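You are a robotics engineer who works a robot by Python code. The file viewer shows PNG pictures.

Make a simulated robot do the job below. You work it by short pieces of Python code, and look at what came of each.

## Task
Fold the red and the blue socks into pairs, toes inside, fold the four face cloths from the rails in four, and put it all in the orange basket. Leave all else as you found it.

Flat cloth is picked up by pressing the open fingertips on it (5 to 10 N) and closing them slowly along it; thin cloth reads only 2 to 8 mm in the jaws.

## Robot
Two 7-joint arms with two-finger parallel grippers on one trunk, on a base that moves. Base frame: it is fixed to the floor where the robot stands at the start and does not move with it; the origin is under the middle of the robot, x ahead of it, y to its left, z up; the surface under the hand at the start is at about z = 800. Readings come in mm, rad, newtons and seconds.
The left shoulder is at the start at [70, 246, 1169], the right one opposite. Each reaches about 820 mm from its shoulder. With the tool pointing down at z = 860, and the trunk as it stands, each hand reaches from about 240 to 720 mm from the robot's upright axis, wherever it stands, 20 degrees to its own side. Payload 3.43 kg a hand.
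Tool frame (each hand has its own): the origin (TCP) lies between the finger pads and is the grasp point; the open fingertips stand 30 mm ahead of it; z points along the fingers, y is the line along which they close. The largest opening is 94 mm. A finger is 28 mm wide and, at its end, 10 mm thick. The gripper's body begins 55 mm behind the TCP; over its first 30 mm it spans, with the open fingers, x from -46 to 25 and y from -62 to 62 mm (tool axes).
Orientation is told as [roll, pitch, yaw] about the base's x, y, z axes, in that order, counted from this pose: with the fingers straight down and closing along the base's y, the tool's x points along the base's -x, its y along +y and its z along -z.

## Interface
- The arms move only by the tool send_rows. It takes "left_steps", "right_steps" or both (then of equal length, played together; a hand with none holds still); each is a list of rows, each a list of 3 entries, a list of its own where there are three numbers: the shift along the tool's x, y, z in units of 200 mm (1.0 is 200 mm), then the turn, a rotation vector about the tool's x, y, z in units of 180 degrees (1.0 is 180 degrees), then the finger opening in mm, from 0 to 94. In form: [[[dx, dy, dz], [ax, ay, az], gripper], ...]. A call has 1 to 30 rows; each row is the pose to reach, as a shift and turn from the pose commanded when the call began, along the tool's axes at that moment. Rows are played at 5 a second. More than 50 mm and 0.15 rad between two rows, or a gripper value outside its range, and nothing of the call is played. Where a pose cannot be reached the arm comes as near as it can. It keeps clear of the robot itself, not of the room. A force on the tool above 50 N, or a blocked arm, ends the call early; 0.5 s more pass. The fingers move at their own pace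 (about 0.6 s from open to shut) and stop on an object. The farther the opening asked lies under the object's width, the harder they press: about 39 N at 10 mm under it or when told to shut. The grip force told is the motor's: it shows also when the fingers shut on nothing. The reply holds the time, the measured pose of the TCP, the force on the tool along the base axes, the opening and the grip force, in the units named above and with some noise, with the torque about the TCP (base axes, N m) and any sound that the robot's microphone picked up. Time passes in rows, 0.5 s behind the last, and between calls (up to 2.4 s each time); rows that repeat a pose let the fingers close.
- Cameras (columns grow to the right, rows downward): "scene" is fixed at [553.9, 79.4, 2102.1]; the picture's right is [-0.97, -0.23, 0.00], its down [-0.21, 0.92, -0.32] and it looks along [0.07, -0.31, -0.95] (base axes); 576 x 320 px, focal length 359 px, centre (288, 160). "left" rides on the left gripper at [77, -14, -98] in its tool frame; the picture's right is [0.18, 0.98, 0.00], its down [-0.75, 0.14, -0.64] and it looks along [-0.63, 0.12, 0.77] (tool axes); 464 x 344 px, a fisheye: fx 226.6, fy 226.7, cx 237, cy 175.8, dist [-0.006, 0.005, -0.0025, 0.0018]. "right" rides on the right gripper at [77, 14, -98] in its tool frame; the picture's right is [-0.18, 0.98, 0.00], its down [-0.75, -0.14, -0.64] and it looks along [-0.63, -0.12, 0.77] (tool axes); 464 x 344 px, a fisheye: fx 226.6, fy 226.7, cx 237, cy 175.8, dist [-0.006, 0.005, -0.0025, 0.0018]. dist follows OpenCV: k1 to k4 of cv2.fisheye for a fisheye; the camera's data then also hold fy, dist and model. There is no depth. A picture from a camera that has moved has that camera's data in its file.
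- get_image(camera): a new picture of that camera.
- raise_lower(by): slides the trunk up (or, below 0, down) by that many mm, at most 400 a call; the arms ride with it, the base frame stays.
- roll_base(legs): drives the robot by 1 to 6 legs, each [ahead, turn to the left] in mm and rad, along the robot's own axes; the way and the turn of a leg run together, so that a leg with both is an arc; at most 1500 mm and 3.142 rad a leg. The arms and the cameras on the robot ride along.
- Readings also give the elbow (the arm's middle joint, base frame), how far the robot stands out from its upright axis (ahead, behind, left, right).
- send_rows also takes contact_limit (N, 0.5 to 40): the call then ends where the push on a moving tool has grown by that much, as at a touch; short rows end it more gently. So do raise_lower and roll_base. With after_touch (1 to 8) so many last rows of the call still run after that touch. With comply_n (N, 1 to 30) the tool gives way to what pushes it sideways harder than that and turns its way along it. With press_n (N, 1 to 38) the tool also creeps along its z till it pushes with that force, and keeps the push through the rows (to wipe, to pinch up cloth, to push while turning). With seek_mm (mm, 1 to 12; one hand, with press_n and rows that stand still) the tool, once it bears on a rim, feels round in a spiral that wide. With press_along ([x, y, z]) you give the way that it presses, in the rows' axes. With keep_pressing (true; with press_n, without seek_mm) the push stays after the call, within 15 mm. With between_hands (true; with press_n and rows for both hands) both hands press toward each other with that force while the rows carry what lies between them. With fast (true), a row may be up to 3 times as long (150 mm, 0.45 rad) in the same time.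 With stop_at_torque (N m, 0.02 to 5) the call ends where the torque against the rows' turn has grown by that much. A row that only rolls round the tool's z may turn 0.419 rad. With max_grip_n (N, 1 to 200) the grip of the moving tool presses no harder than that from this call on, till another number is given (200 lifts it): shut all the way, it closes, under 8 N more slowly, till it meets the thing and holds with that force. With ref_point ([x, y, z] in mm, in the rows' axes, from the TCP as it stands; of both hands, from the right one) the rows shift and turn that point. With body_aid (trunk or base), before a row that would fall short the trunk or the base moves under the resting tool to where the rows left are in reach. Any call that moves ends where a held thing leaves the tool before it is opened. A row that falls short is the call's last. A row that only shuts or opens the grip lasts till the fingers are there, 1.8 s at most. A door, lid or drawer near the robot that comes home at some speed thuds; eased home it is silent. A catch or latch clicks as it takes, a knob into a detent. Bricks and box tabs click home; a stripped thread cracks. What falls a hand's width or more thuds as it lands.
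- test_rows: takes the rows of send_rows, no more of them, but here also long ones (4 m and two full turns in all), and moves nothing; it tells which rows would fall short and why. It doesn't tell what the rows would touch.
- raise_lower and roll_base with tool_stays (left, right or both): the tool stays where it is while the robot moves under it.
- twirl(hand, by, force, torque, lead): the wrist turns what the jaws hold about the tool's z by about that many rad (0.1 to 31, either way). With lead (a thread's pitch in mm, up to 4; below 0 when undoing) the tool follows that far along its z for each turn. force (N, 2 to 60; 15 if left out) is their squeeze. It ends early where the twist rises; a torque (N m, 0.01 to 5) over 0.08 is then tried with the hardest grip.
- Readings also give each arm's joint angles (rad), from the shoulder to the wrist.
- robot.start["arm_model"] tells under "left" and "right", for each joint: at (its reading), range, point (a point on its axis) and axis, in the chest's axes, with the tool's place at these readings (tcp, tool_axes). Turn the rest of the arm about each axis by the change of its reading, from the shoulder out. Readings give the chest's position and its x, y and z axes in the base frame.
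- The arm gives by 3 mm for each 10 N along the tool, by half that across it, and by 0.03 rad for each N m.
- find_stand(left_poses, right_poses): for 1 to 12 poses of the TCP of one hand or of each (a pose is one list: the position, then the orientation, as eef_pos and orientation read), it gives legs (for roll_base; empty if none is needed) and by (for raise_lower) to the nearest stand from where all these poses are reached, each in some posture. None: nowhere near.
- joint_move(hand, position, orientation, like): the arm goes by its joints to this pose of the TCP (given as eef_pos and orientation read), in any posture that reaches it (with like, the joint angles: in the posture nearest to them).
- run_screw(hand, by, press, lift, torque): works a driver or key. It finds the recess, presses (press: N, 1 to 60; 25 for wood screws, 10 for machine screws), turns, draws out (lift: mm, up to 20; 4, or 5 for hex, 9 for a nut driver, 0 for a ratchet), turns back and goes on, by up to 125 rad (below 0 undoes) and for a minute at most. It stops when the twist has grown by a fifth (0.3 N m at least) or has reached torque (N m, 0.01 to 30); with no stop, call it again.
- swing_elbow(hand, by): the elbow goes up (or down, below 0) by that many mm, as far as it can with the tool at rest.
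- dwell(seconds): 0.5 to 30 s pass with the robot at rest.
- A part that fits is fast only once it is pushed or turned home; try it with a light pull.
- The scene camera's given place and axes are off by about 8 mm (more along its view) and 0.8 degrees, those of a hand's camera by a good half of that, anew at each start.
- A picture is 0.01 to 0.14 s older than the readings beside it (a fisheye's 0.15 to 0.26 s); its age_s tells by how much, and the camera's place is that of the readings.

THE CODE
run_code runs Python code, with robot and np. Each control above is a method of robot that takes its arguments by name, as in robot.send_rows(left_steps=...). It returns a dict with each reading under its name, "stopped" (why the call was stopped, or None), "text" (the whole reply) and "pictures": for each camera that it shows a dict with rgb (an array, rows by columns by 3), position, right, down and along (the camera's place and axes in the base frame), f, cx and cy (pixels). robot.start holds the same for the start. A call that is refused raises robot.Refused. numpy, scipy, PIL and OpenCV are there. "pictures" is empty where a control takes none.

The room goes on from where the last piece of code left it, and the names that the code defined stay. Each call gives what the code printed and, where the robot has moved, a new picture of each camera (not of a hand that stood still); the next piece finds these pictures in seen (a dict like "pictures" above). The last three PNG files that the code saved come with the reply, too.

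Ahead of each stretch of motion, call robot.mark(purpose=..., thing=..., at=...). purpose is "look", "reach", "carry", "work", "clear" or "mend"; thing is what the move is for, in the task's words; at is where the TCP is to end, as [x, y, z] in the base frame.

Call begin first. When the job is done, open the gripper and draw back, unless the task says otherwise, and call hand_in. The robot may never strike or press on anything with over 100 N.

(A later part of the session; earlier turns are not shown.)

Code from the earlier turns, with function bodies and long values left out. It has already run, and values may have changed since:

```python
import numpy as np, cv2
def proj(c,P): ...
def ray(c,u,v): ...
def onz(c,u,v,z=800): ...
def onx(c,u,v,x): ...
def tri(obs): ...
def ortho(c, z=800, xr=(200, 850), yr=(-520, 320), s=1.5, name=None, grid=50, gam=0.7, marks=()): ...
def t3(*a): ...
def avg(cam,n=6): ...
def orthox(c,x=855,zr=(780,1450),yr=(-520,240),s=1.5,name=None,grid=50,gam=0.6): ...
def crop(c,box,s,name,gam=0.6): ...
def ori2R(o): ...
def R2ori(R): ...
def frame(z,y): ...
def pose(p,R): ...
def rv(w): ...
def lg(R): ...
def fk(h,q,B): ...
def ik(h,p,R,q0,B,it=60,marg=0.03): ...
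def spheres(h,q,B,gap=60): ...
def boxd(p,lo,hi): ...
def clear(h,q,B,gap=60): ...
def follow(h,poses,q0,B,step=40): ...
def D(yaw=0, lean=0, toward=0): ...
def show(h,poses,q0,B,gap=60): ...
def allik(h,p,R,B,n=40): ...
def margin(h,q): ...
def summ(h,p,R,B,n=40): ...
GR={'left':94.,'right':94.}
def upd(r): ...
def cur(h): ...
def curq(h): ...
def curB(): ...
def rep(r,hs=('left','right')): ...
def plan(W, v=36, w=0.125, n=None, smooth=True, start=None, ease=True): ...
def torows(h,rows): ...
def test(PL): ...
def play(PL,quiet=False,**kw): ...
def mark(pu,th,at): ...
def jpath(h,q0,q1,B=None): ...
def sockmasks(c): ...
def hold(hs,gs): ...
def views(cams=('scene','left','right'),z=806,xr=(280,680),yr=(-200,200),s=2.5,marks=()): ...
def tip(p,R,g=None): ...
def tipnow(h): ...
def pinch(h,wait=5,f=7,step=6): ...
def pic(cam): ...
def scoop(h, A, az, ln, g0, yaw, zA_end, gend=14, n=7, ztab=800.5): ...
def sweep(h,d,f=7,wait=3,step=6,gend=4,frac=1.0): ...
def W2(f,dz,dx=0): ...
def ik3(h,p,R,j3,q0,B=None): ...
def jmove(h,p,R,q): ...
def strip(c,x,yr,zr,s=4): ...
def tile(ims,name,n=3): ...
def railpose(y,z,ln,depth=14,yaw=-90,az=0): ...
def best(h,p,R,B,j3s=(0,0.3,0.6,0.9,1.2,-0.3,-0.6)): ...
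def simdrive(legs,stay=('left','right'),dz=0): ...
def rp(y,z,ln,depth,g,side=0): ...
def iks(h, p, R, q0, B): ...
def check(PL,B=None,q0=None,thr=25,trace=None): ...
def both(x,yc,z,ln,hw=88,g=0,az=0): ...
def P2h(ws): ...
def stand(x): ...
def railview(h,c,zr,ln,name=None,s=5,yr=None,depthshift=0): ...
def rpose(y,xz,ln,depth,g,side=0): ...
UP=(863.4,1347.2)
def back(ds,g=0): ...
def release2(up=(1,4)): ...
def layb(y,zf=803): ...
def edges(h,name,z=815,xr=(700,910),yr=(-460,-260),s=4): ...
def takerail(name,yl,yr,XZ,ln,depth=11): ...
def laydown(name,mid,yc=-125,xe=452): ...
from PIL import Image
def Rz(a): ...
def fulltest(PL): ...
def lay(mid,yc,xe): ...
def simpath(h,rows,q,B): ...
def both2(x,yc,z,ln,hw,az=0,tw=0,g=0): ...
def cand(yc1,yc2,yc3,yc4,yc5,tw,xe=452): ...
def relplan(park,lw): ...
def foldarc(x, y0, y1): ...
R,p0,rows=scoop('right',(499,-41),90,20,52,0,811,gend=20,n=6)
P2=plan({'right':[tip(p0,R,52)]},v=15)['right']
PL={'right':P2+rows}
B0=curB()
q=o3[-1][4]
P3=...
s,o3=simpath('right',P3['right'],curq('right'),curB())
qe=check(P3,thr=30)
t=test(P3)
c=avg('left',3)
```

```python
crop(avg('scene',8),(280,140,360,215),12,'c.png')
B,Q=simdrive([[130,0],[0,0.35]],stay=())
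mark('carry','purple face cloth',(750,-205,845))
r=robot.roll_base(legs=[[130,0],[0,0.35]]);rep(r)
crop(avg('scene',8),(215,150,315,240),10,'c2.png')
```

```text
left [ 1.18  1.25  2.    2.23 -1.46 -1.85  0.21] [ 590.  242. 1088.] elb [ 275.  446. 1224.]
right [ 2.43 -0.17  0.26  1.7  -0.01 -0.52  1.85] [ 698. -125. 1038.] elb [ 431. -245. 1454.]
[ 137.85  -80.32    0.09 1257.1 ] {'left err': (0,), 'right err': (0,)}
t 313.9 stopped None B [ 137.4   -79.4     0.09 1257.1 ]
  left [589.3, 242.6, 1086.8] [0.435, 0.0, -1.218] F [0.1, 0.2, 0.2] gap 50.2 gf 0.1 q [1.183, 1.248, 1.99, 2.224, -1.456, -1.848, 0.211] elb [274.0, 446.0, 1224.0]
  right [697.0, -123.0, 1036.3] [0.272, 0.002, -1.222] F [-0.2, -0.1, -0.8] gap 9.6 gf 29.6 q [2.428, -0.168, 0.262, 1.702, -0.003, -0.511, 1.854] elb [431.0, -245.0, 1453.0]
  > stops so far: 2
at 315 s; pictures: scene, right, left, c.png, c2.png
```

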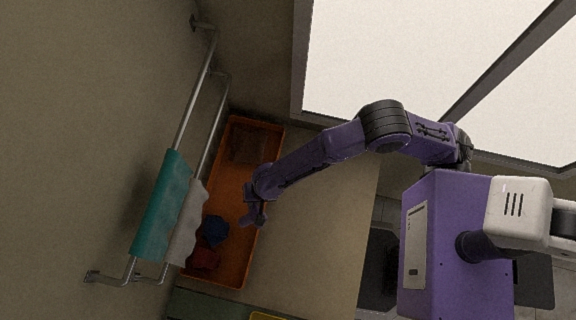

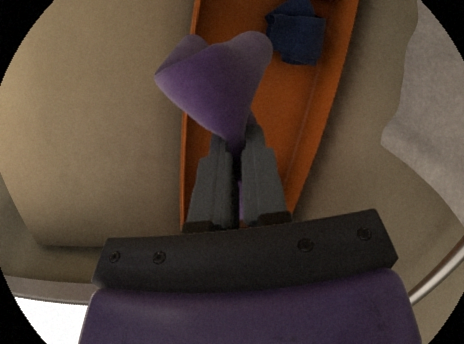

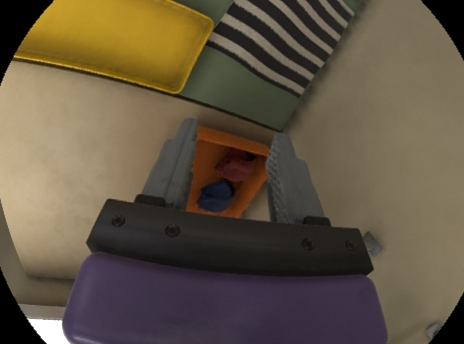

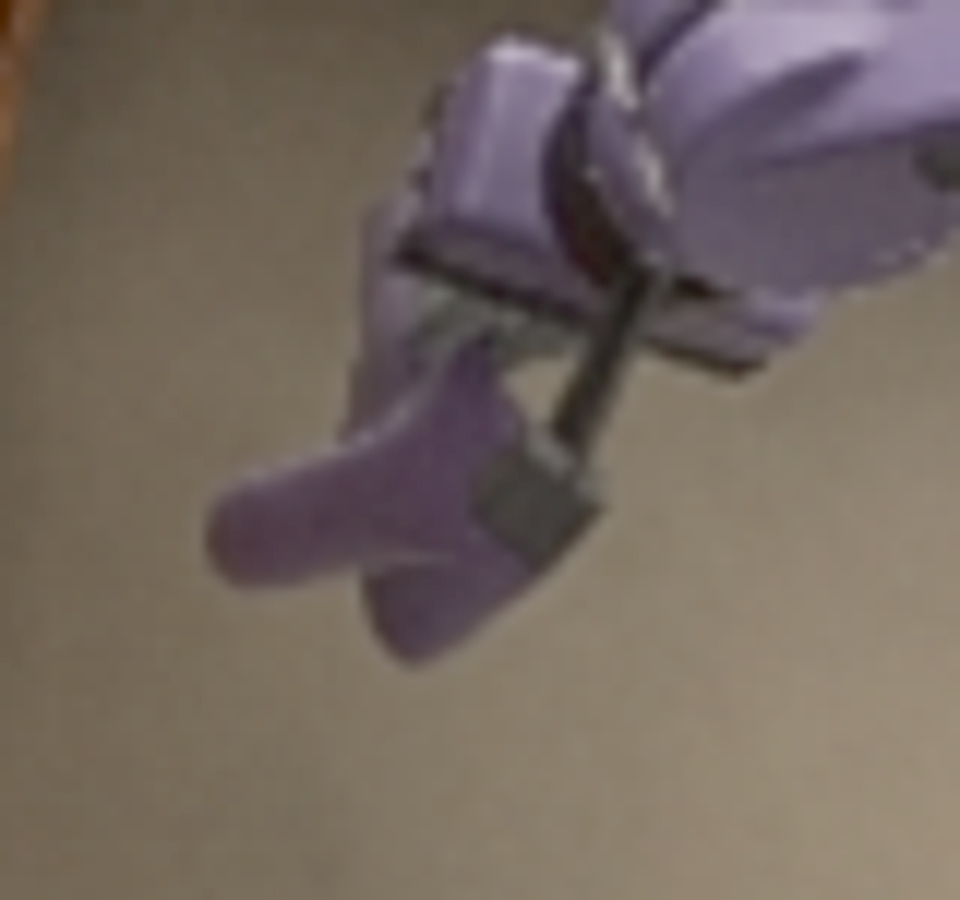

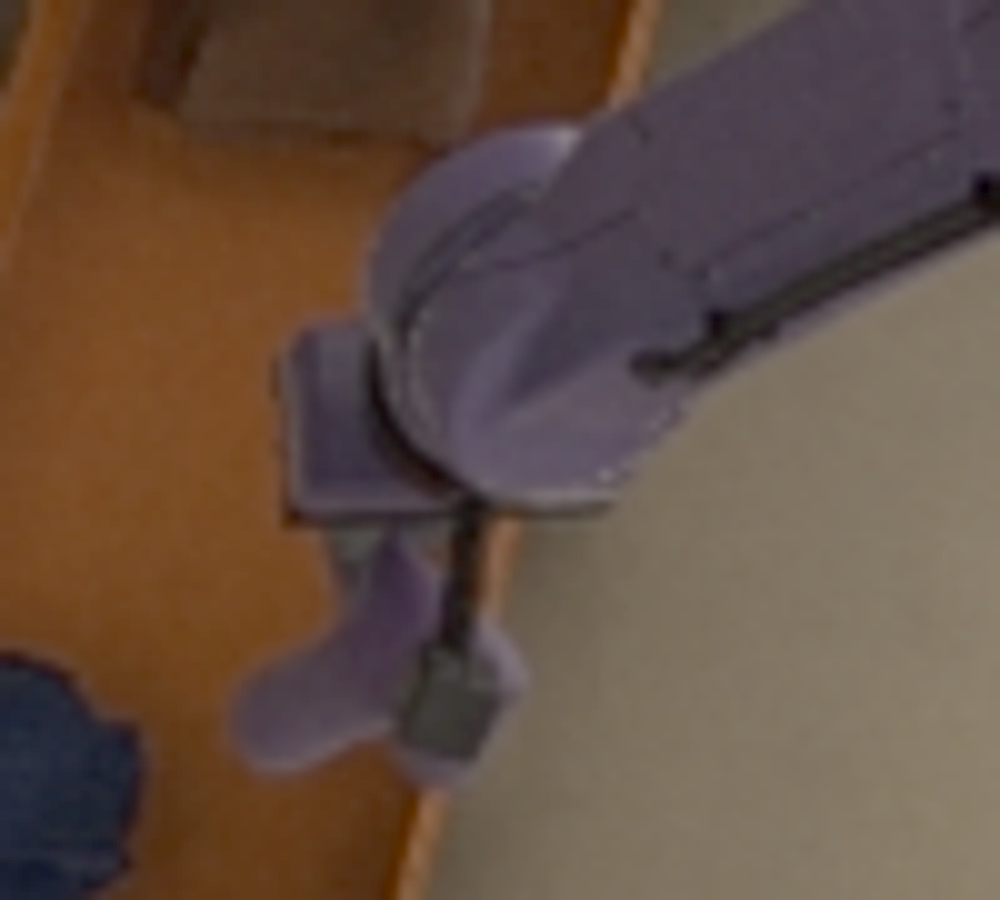

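```python
def layb2(y,zf=803,tw=8,xe=750):
    d=zf-803
    return [tip((775,y+15,1002+d*.5),D(-86,32,tw),0),tip((832,y,965+d),D(-90,42,tw),0),tip((843,y,928+d),D(-90,42,tw),0),tip((815,y,895+d),D(-90,40,tw),0),tip((780,y,858+d),D(-90,35,tw),0),tip((xe,y,822+d),D(-90,30,tw),0)]
ws=layb2(-190)
PL=plan({'right':ws},v=24)
s,o=simpath('right',PL['right'],curq('right'),curB());print(s)
print('   j6',np.round([x[4][5] for x in o],2));print('   j2',np.round([x[4][1] for x in o],2));print('   j5',np.round([x[4][4] for x in o],2))
qe=check(PL,thr=40);t=test(PL)
if 'every' in t and qe['ok'] and max(x[0] for x in o)<0.2:
    r=play(PL)
c=pic('right');crop(c,(120,0,420,230),3,'c.png')
ortho(avg('scene',8),z=815,xr=(660,930),yr=(-460,-60),s=2.6,name='o2.png',grid=20,gam=0.6)
```

```text
jump 0.11 err 0 elbY -246 wall 96 j2min -0.25
   j6 [-0.47 -0.37 -0.25 -0.14 -0.06  0.02  0.11  0.16  0.17  0.19  0.24  0.24  0.23  0.22  0.2   0.19]
   j2 [-0.17 -0.17 -0.18 -0.2  -0.21 -0.2  -0.2  -0.21 -0.21 -0.22 -0.23 -0.24 -0.24 -0.25 -0.25 -0.25]
   j5 [-0.01 -0.02 -0.03 -0.03 -0.03 -0.05 -0.06 -0.06 -0.06 -0.05 -0.05 -0.04 -0.03 -0.01  0.    0.01]
right 16 rows err 0 q_end [ 1.88 -0.25 -0.02  1.53  0.01  0.19  1.81] elb [ 498. -223. 1316.] ymin -246 {'rimN': (20, 'finger')}
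arm-arm (234, 0, 'body', 'cam') OK
test: every row is in reach
t 318.5 stopped None B [ 137.2   -79.8     0.09 1256.9 ]
  right [735.7, -192.6, 848.9] [0.524, 0.072, -1.553] F [0.7, -0.5, 1.4] gap 9.6 gf 28.9 q [1.887, -0.255, -0.023, 1.532, -0.016, 0.199, 1.84] elb [497.0, -223.0, 1316.0]
  > right joints allow a turn about the tool's z of: [4.189, -1.047]
  > stops so far: 2
at 319 s; pictures: scene, right, c.png, o2.png
```

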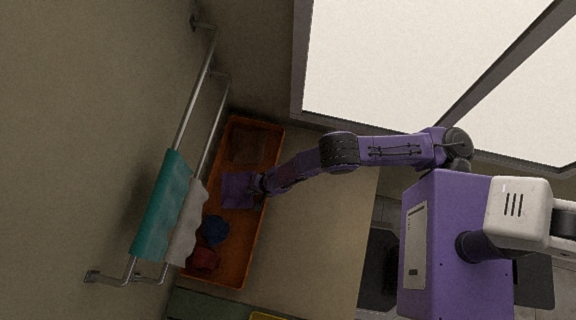

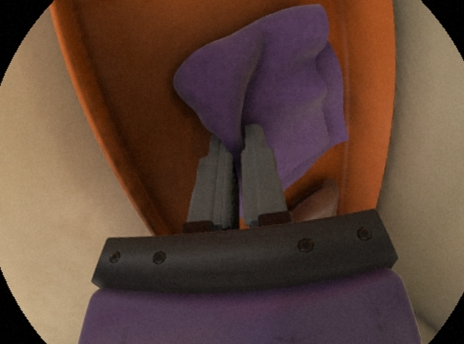

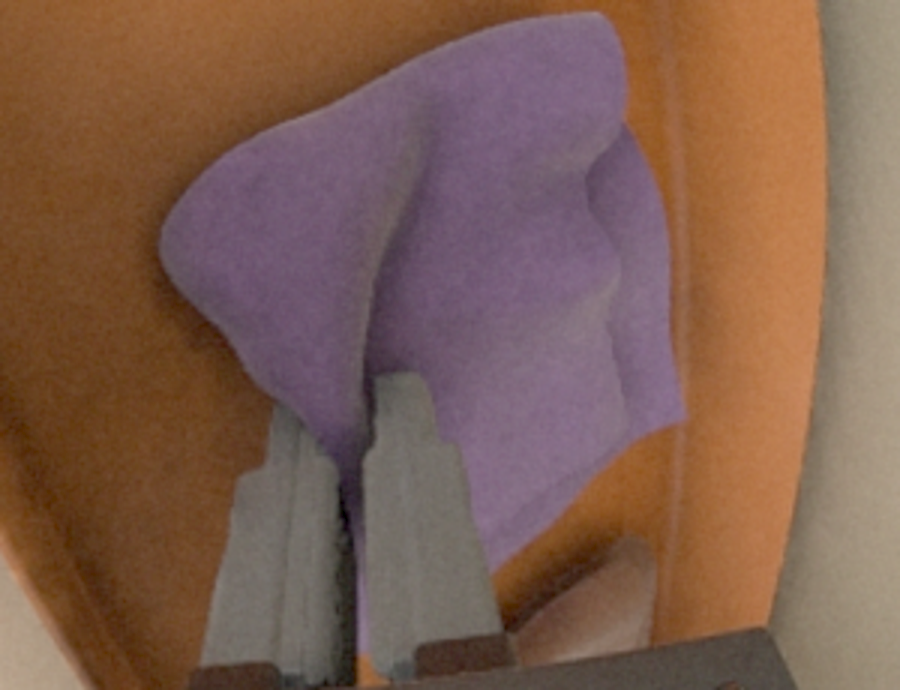

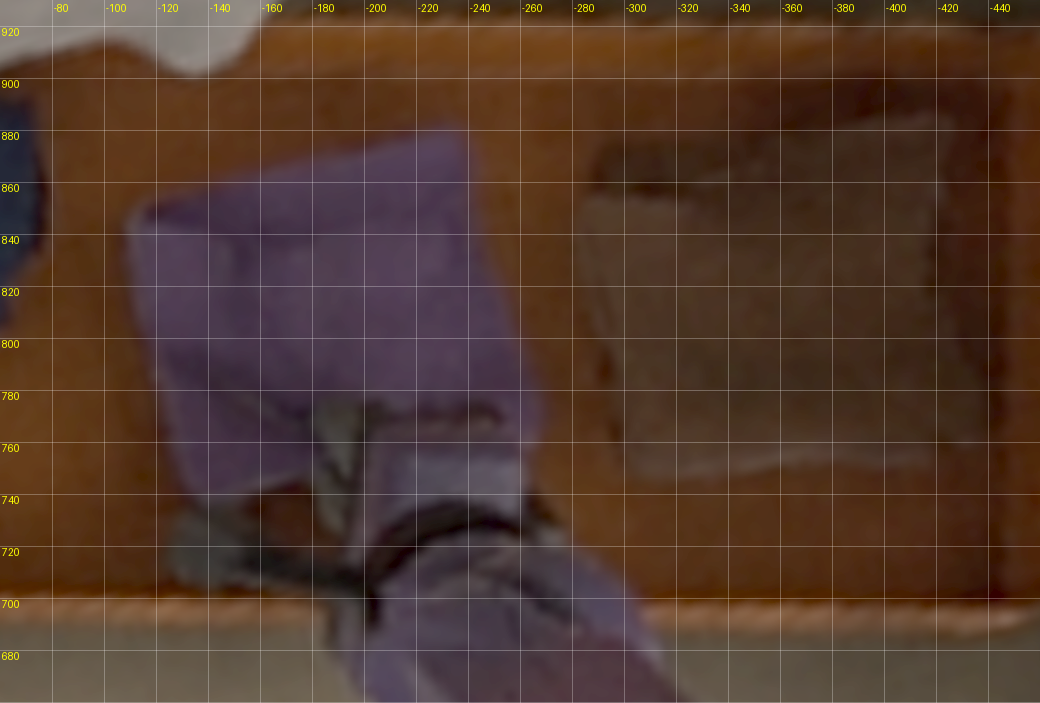

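```python
c=avg('right',5);a=c['rgb'].astype(float);c2=dict(c);c2['rgb']=np.clip((a-25)*2.0,0,255).astype('uint8')
crop(c2,(250,0,380,190),6,'c.png')
ortho(c2,z=815,xr=(700,920),yr=(-300,-80),s=4,name='o.png',grid=20,gam=0.9)
c=avg('scene',16);a=c['rgb'].astype(float);c2=dict(c);c2['rgb']=np.clip((a-15)*3.0,0,255).astype('uint8')
crop(c2,(210,160,270,220),15,'c2.png')
```

```text
at 319 s; pictures: c.png, o.png, c2.png
```

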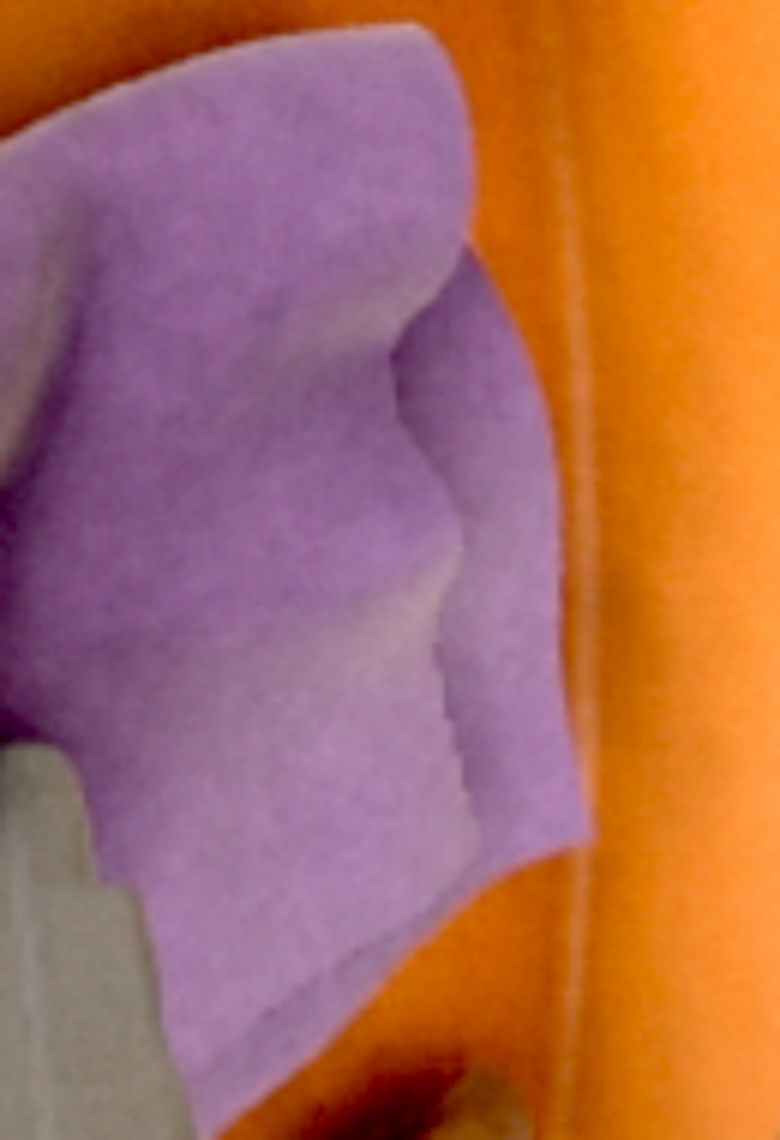

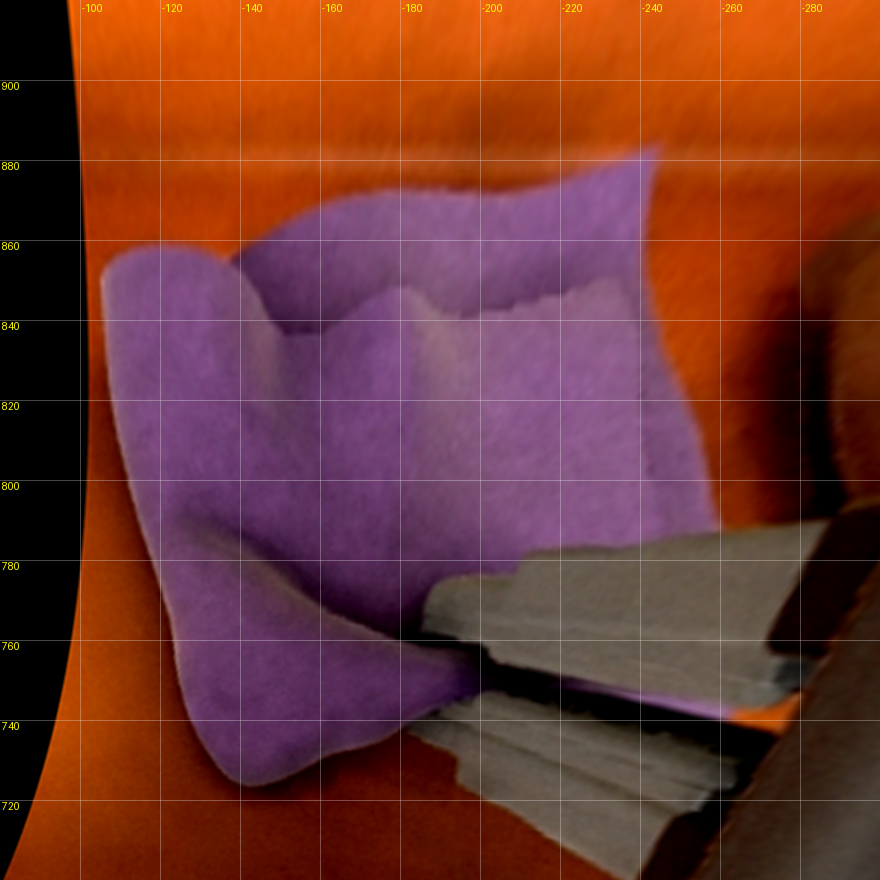

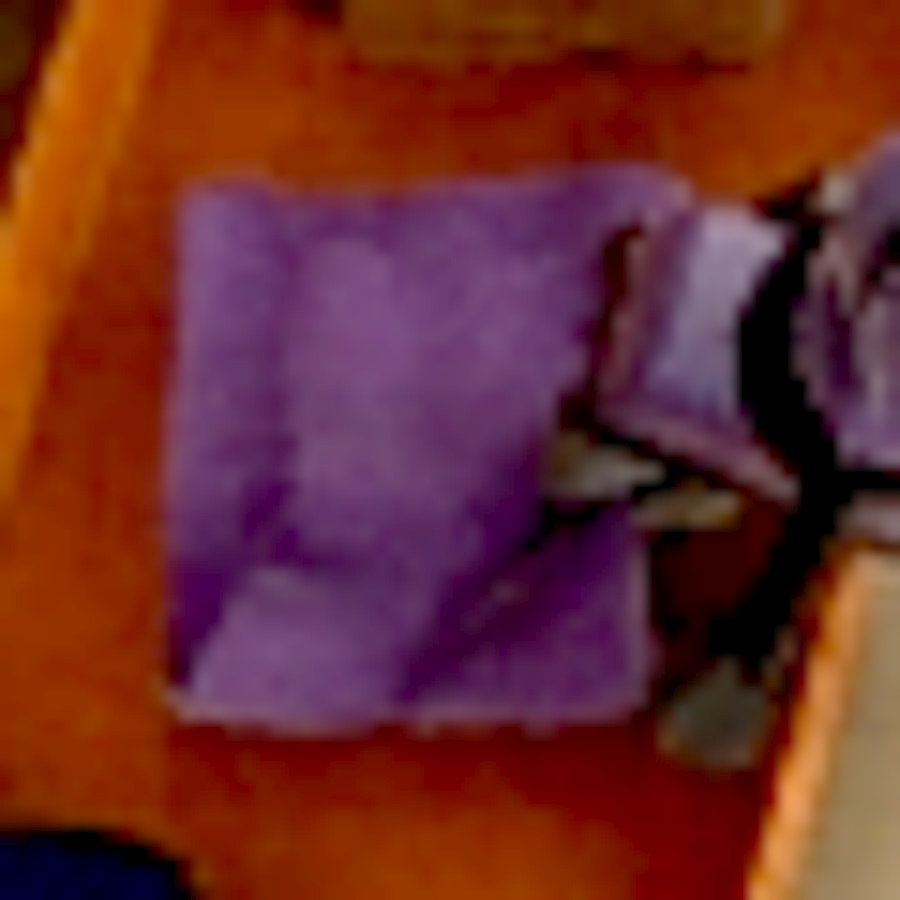

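```python
PL=plan({'right':[tip((769,-190,823),D(-96,28,6),0)]},v=7)
s,o=simpath('right',PL['right'],curq('right'),curB());print(s,o[-1][4])
qe=check(PL,thr=15);t=test(PL)
if 'every' in t and qe['ok']:
    mark('work','purple face cloth',PL['right'][-1][0]);r=play(PL)
def bright(c,a0=25,k=2.0):
    c2=dict(c);c2['rgb']=np.clip((c['rgb'].astype(float)-a0)*k,0,255).astype('uint8');return c2
ortho(bright(avg('right',4)),z=815,xr=(700,920),yr=(-300,-80),s=4,name='o.png',grid=20,gam=0.9)
ortho(bright(avg('scene',12),15,3),z=815,xr=(700,920),yr=(-300,-80),s=4,name='o2.png',grid=20,gam=0.9)
```

```text
jump 0.04 err 0 elbY -224 wall 95 j2min -0.25 [ 1.86 -0.25 -0.04  1.42  0.1   0.06  1.89]
right 5 rows err 0 q_end [ 1.86 -0.25 -0.04  1.42  0.1   0.06  1.89] elb [ 499. -223. 1308.] ymin -224 {}
arm-arm (329, 4, 'fore', 'upper') OK
test: every row is in reach
t 319.9 stopped None B [ 136.1   -80.4     0.09 1256.9 ]
  right [753.3, -192.4, 851.3] [0.478, 0.092, -1.648] F [-2.7, -3.3, 7.5] gap 9.3 gf 28.3 q [1.862, -0.255, -0.04, 1.428, 0.082, 0.054, 1.908] elb [498.0, -223.0, 1309.0]
  > right joints allow a turn about the tool's z of: [4.189, -2.443]
  > stops so far: 2
at 320 s; pictures: scene, right, o.png, o2.png
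```

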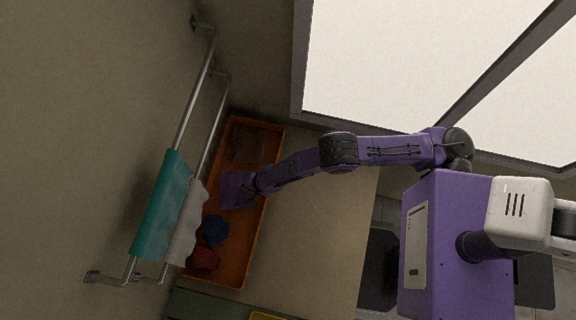

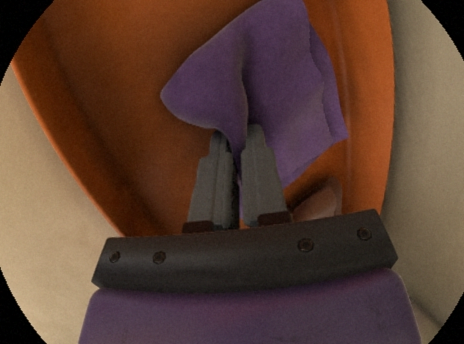

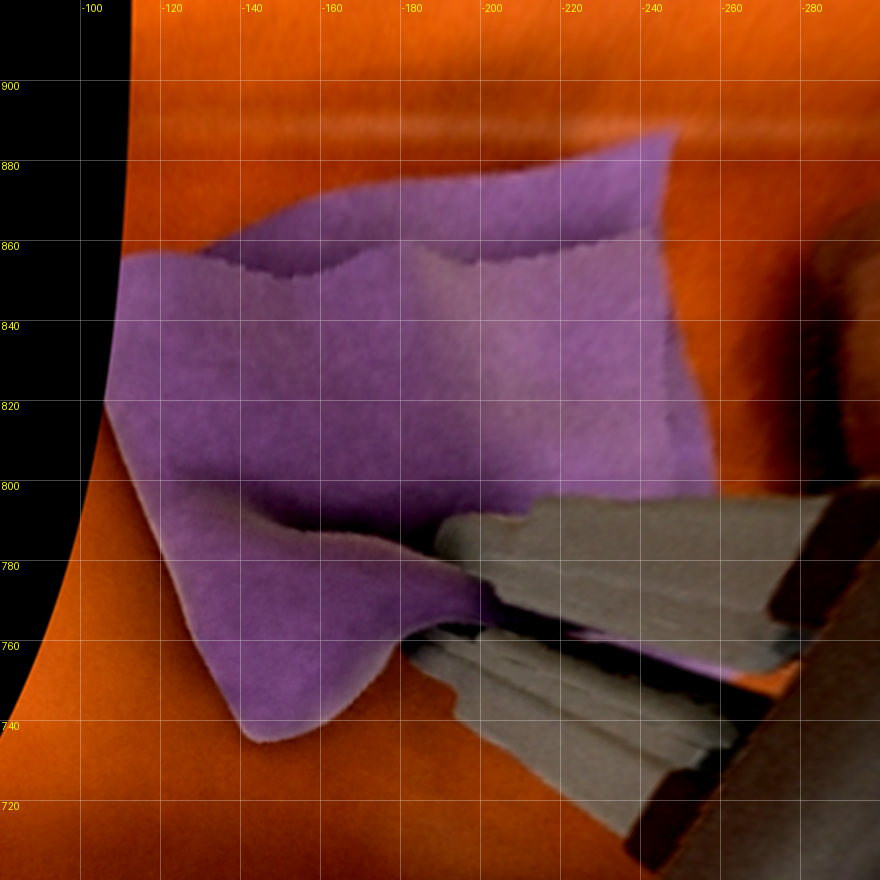

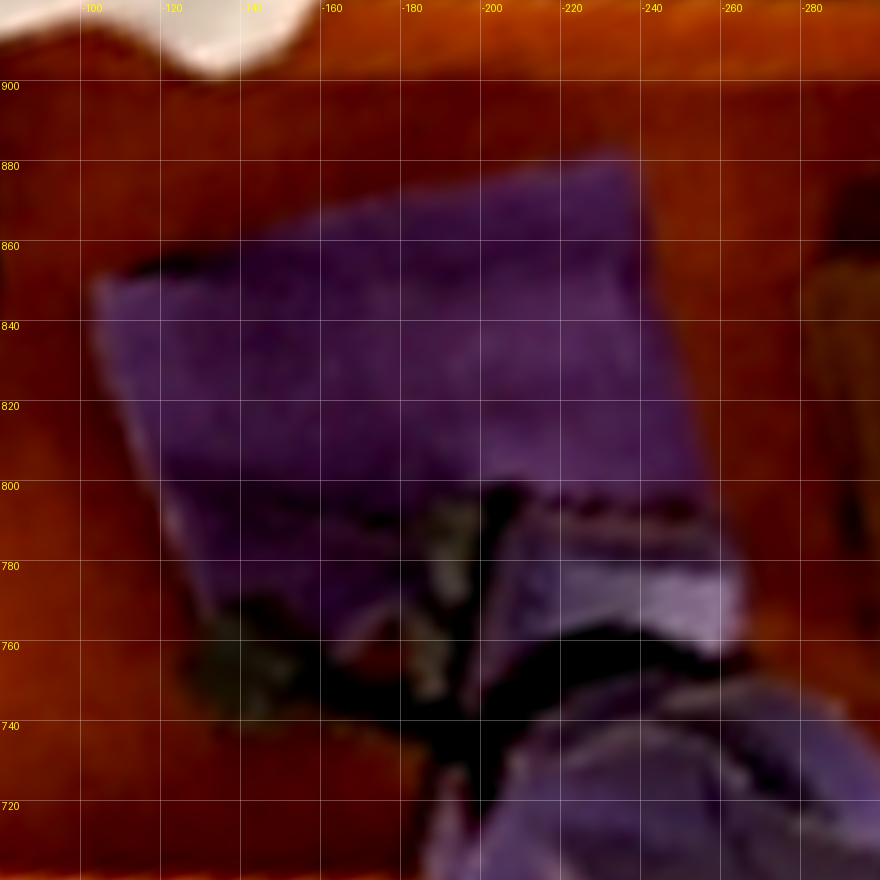

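```python
p=tipnow('right');R=cur('right')[1]
P1=[tip(p+[0,0,4],R,20),tip(p+[-1,0,8],R,30)]
W=[tip(p+[-16,0,32],D(-95,26,7),32),tip((730,-195,930),D(-92,20,7),40)]
PLa={'right':P1+plan({'right':W},v=20,start={'right':P1[-1]})['right']}
s,o=simpath('right',PLa['right'],curq('right'),curB());print(s)
print('   j6',np.round([x[4][5] for x in o],2));print('   j2',np.round([x[4][1] for x in o],2));print('   j5',np.round([x[4][4] for x in o],2))
qa=check(PLa,thr=30)
for ln in (40,44):
    W={'right':[tip((725,-170,1100),D(-90,24,4),50),tip((750,-125,1310),D(-90,36),50),rpose(-98,UP,ln,-50,50)],
       'left':[tip((650,200,1170),D(-78,30,10),50),tip((740,115,1330),D(-88,38,2),50),rpose(80,UP,ln,-50,50)]}
    PLb=plan(W,v=40,start={'right':PLa['right'][-1],'left':(*cur('left'),50)})
    s,o2=simpath('right',PLb['right'],qa['right'],curB());print(s,o2[-1][4]);print('   j2',np.round([x[4][1] for x in o2],2))
    print(simpath('left',PLb['left'],curq('left'),curB())[0])
    qb=check(PLb,q0={'right':qa['right'],'left':curq('left')},thr=40)
    PLc=plan({'left':[rpose(80,UP,ln,11,50)],'right':[rpose(-98,UP,ln,11,50)]},v=14,start={h:PLb[h][-1] for h in GR});check(PLc,q0=qb,thr=40)
```

```text
jump 0.06 err 0 elbY -241 wall 95 j2min -0.26
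   j6 [ 0.05  0.05  0.05  0.03 -0.02 -0.07 -0.13 -0.19 -0.22]
   j2 [-0.26 -0.26 -0.25 -0.24 -0.23 -0.22 -0.21 -0.2  -0.19]
   j5 [0.09 0.09 0.09 0.08 0.08 0.08 0.09 0.09 0.1 ]
right 9 rows err 0 q_end [ 2.24 -0.19  0.07  1.69  0.1  -0.22  1.91] elb [ 463. -241. 1409.] ymin -241 {'rimN': (25, 'finger')}
arm-arm (312, 8, 'body', 'cam') OK
jump 0.26 err 0 elbY -240 wall 95 j2min -0.24 [ 2.6  -0.24  0.22  0.86  0.14 -1.25  2.38]
   j2 [-0.2  -0.21 -0.21 -0.22 -0.22 -0.23 -0.23 -0.23 -0.23 -0.23 -0.22 -0.23 -0.24 -0.24]
jump 0.26 err 0 elbY 213 wall 502 j2min 0.14
right 14 rows err 0 q_end [ 2.6  -0.24  0.22  0.86  0.14 -1.25  2.38] elb [ 390. -230. 1482.] ymin -240 {'rail2': (35, 'finger')}
left 14 rows err 0 q_end [ 1.85  0.14  2.17  0.84 -1.52 -1.99 -0.43] elb [ 455.  213. 1354.] ymin 0 {'rail2': (37, 'finger')}
arm-arm (25, 13, 'wrist', 'cam') OK
left 6 rows err 0 q_end [ 1.81  0.08  2.13  0.7  -1.63 -1.8  -0.58] elb [ 462.  196. 1340.] ymin 0 {'wallB': (37, 'finger'), 'rail2': (5, 'finger')}
right 6 rows err 0 q_end [ 2.43 -0.23  0.22  0.75  0.05 -1.19  2.38] elb [ 425. -230. 1451.] ymin -231 {'wallB': (37, 'finger'), 'rail2': (5, 'finger')}
arm-arm (25, 4, 'wrist', 'cam') OK
jump 0.21 err 0 elbY -240 wall 95 j2min -0.25 [ 2.68 -0.25  0.21  1.01  0.07 -1.08  2.37]
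   j2 [-0.2  -0.21 -0.21 -0.22 -0.22 -0.23 -0.23 -0.23 -0.23 -0.23 -0.23 -0.24 -0.25 -0.25]
jump 0.20 err 0 elbY 233 wall 502 j2min 0.21
right 14 rows err 0 q_end [ 2.68 -0.25  0.21  1.01  0.07 -1.08  2.37] elb [ 371. -230. 1494.] ymin -240 {'rail2': (36, 'finger')}
left 14 rows err 0 q_end [ 1.8   0.21  2.17  1.01 -1.57 -1.96 -0.39] elb [ 456.  233. 1339.] ymin 0 {'rail2': (38, 'finger')}
arm-arm (25, 13, 'wrist', 'cam') OK
left 6 rows err 0 q_end [ 1.75  0.15  2.14  0.85 -1.69 -1.76 -0.54] elb [ 463.  215. 1326.] ymin 0 {'wallB': (39, 'finger'), 'rail2': (5, 'finger')}
right 6 rows err 0 q_end [ 2.5  -0.23  0.22  0.89 -0.03 -1.04  2.38] elb [ 411. -230. 1464.] ymin -231 {'wallB': (39, 'finger'), 'rail2': (4, 'finger')}
arm-arm (25, 4, 'wrist', 'cam') OK
at 320 s; pictures: none, as the robot has not moved
```

```python
t=test(PLa)
if 'every' in t:
    mark('clear','purple face cloth',PLa['right'][-1][0]);r=play(PLa)
ortho(bright(avg('right',4)),z=815,xr=(700,920),yr=(-300,-80),s=4,name='o.png',grid=20,gam=0.9)
crop(bright(avg('right',4),15,1.7),(200,20,420,230),4.5,'c.png')
ortho(bright(avg('scene',12),15,3),z=815,xr=(700,920),yr=(-300,-80),s=4,name='o2.png',grid=20,gam=0.9)
```

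```text
test: every row is in reach
t 322.2 stopped None B [ 137.6   -80.1     0.09 1256.8 ]
  right [721.1, -196.1, 956.0] [0.34, 0.059, -1.597] F [-0.6, -0.4, -1.0] gap 38.8 gf 0.1 q [2.232, -0.188, 0.066, 1.691, 0.119, -0.218, 1.89] elb [465.0, -242.0, 1408.0]
  > right joints allow a turn about the tool's z of: [1.571, -6.109]
  > stops so far: 2
Traceback (most recent call last):
  File "code114", line 6, in <module>
    crop(bright(avg('right',4),15,1.7),(200,20,420,230),4.5,'c.png')
    ~~~~^^^^^^^^^^^^^^^^^^^^^^^^^^^^^^^^^^^^^^^^^^^^^^^^^^^^^^^^^^^^
  File "code3", line 23, in crop
    im=Image.fromarray(c['rgb']).crop(box); im=im.resize((im.width*s,im.height*s),Image.BICUBIC)
                                               ~~~~~~~~~^^^^^^^^^^^^^^^^^^^^^^^^^^^^^^^^^^^^^^^^
TypeError: 'float' object cannot be interpreted as an integer
at 322 s; pictures: scene, right, o.png
```

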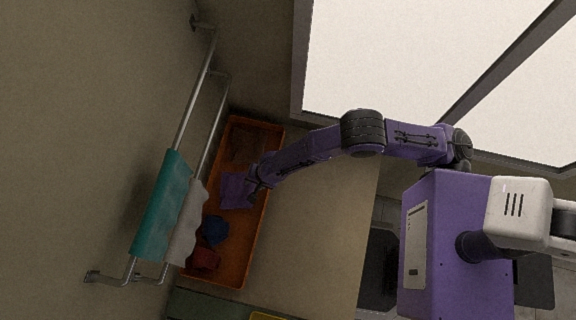

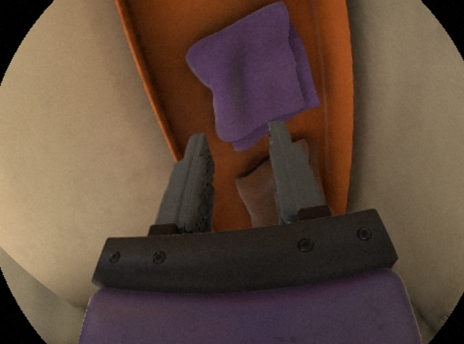

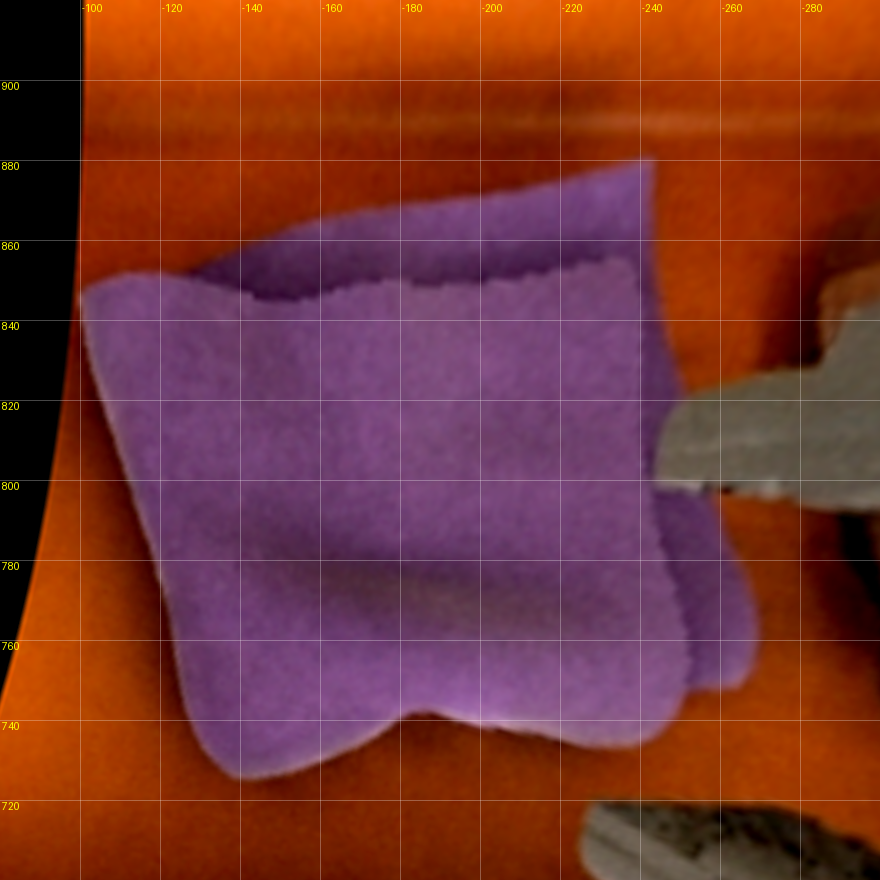

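```python
ln=42
W={'right':[tip((725,-170,1100),D(-90,24,4),50),tip((750,-125,1310),D(-90,36),50),rpose(-98,UP,ln,-50,50)],
   'left':[tip((650,200,1170),D(-78,30,10),50),tip((740,115,1330),D(-88,38,2),50),rpose(80,UP,ln,-50,50)]}
PLb=plan(W,v=36)
s,o2=simpath('right',PLb['right'],curq('right'),curB());print(s,o2[-1][4])
qb=check(PLb,thr=40);t=test(PLb)
if 'every' in t and qb['ok']:
    mark('reach','teal face cloth',PLb['left'][-1][0]);r=play(PLb)
```

```text
jump 0.21 err 0 elbY -241 wall 95 j2min -0.24 [ 2.65 -0.24  0.22  0.95  0.09 -1.16  2.38]
right 16 rows err 0 q_end [ 2.65 -0.24  0.22  0.95  0.09 -1.16  2.38] elb [ 380. -231. 1490.] ymin -241 {'rail2': (36, 'finger')}
left 16 rows err 0 q_end [ 1.83  0.19  2.17  0.94 -1.54 -1.98 -0.4 ] elb [ 457.  225. 1346.] ymin 0 {'rail2': (38, 'finger')}
arm-arm (25, 15, 'wrist', 'cam') OK
test: every row is in reach
t 326.2 stopped None B [ 137.7   -80.2     0.09 1256.5 ]
  right [808.7, -97.3, 1406.1] [0.738, -0.004, -1.576] F [-1.3, -2.0, 0.0] gap 49.9 gf 0.0 q [2.656, -0.239, 0.227, 0.962, 0.079, -1.154, 2.389] elb [378.0, -231.0, 1491.0]
  left [810.1, 79.5, 1406.3] [0.733, 0.002, -1.569] F [-0.5, 1.0, -2.1] gap 50.2 gf 0.1 q [1.845, 0.195, 2.126, 0.941, -1.511, -1.96, -0.4] elb [455.0, 227.0, 1350.0]
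  > left joints allow a turn about the tool's z of: [2.443, -3.316]
  > right joints allow a turn about the tool's z of: [0.524, -5.934]
  > stops so far: 2
at 326 s; pictures: scene, right, left
```

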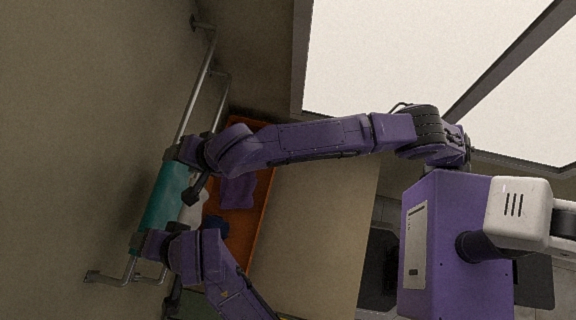

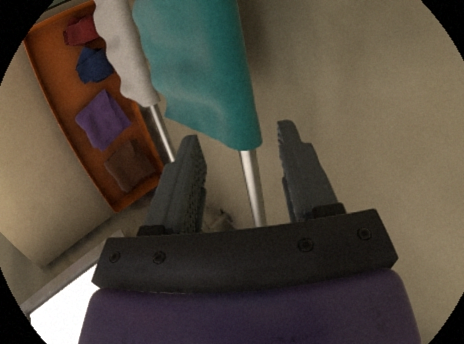

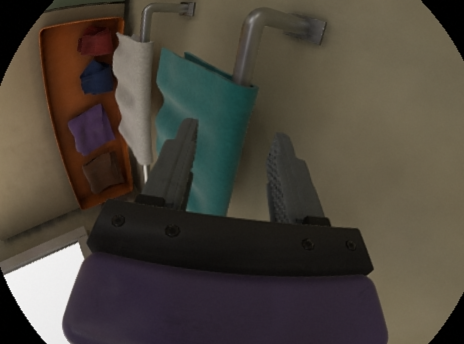

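```python
cl,cr=avg('left',3),avg('right',3)
Image.fromarray(np.vstack([railview('left',cl,UP[1],ln),railview('right',cr,UP[1],ln)])).save('o.png')
crop(cl,(130,10,290,130),6,'c.png')
```

```text
at 326 s; pictures: o.png, c.png
```

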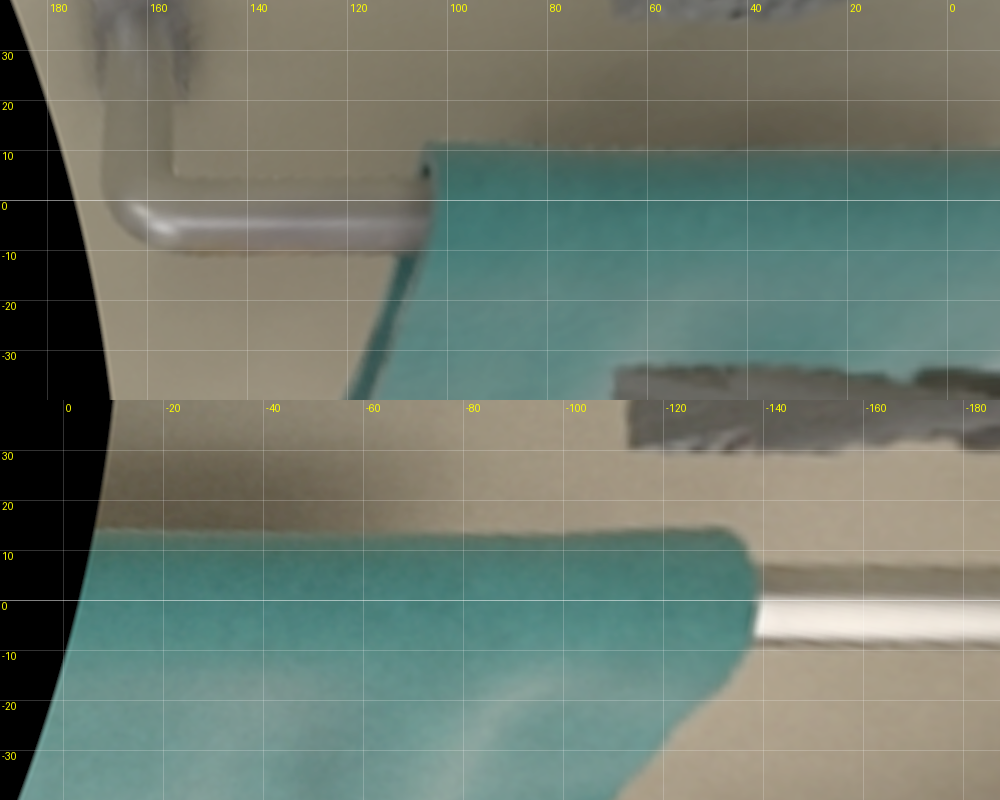

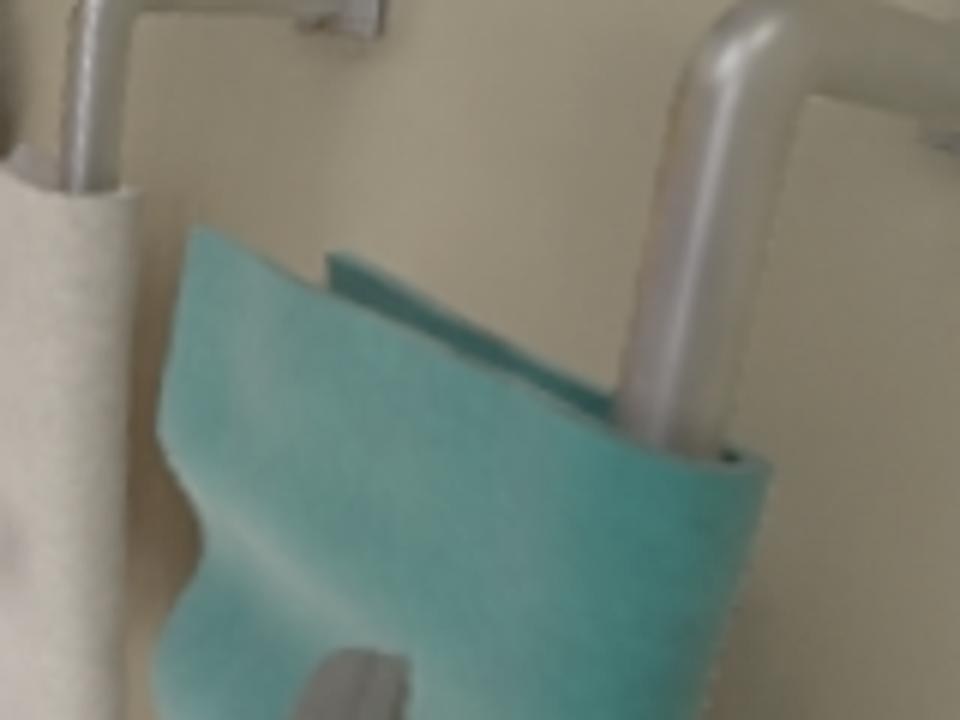

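```python
ok=takerail('teal face cloth',76,-102,(UP[0]+0.7,UP[1]+0.6),ln);print(ok)
crop(pic('left'),(100,10,340,190),4,'c.png')
```

```text
left 6 rows err 0 q_end [ 1.8   0.12  2.09  0.78 -1.63 -1.77 -0.55] elb [ 463.  206. 1336.] ymin 0 {'rail2': (6, 'finger')}
right 6 rows err 0 q_end [ 2.48 -0.22  0.22  0.84  0.   -1.1   2.37] elb [ 418. -232. 1461.] ymin -234 {'rail2': (6, 'finger')}
arm-arm (23, 0, 'wrist', 'cam') OK
test: every row is in reach
t 331.0 stopped None B [ 137.    -80.2     0.09 1257.6 ]
  left [850.2, 76.1, 1361.9] [0.728, 0.002, -1.569] F [-5.3, 0.2, -1.4] gap 21.7 gf 9.0 q [1.794, 0.117, 2.103, 0.777, -1.635, -1.782, -0.545] elb [463.0, 205.0, 1336.0]
  right [850.8, -101.7, 1361.7] [0.728, 0.0, -1.566] F [-0.9, -1.8, 0.0] gap 22.0 gf 6.1 q [2.482, -0.236, 0.187, 0.84, 0.056, -1.101, 2.346] elb [415.9, -229.0, 1461.0]
  > left joints allow a turn about the tool's z of: [2.443, -3.491]
  > right joints allow a turn about the tool's z of: [0.524, -5.76]
  > stops so far: 2
t 335.5 stopped None B [ 137.1   -80.2     0.09 1256.5 ]
  left [819.0, 76.0, 1397.6] [0.733, 0.0, -1.571] F [-0.3, 0.6, -1.4] gap 7.4 gf 22.9 q [1.831, 0.168, 2.135, 0.899, -1.55, -1.927, -0.431] elb [458.0, 219.0, 1346.0]
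  right [819.4, -102.2, 1396.8] [0.735, 0.005, -1.567] F [-1.0, -1.7, -0.2] gap 7.8 gf 22.1 q [2.62, -0.23, 0.209, 0.942, 0.086, -1.131, 2.356] elb [387.0, -233.0, 1485.0]
  > left joints allow a turn about the tool's z of: [2.443, -3.316]
  > right joints allow a turn about the tool's z of: [0.698, -5.934]
  > stops so far: 2
True
at 336 s; pictures: scene, right, left, c.png
```

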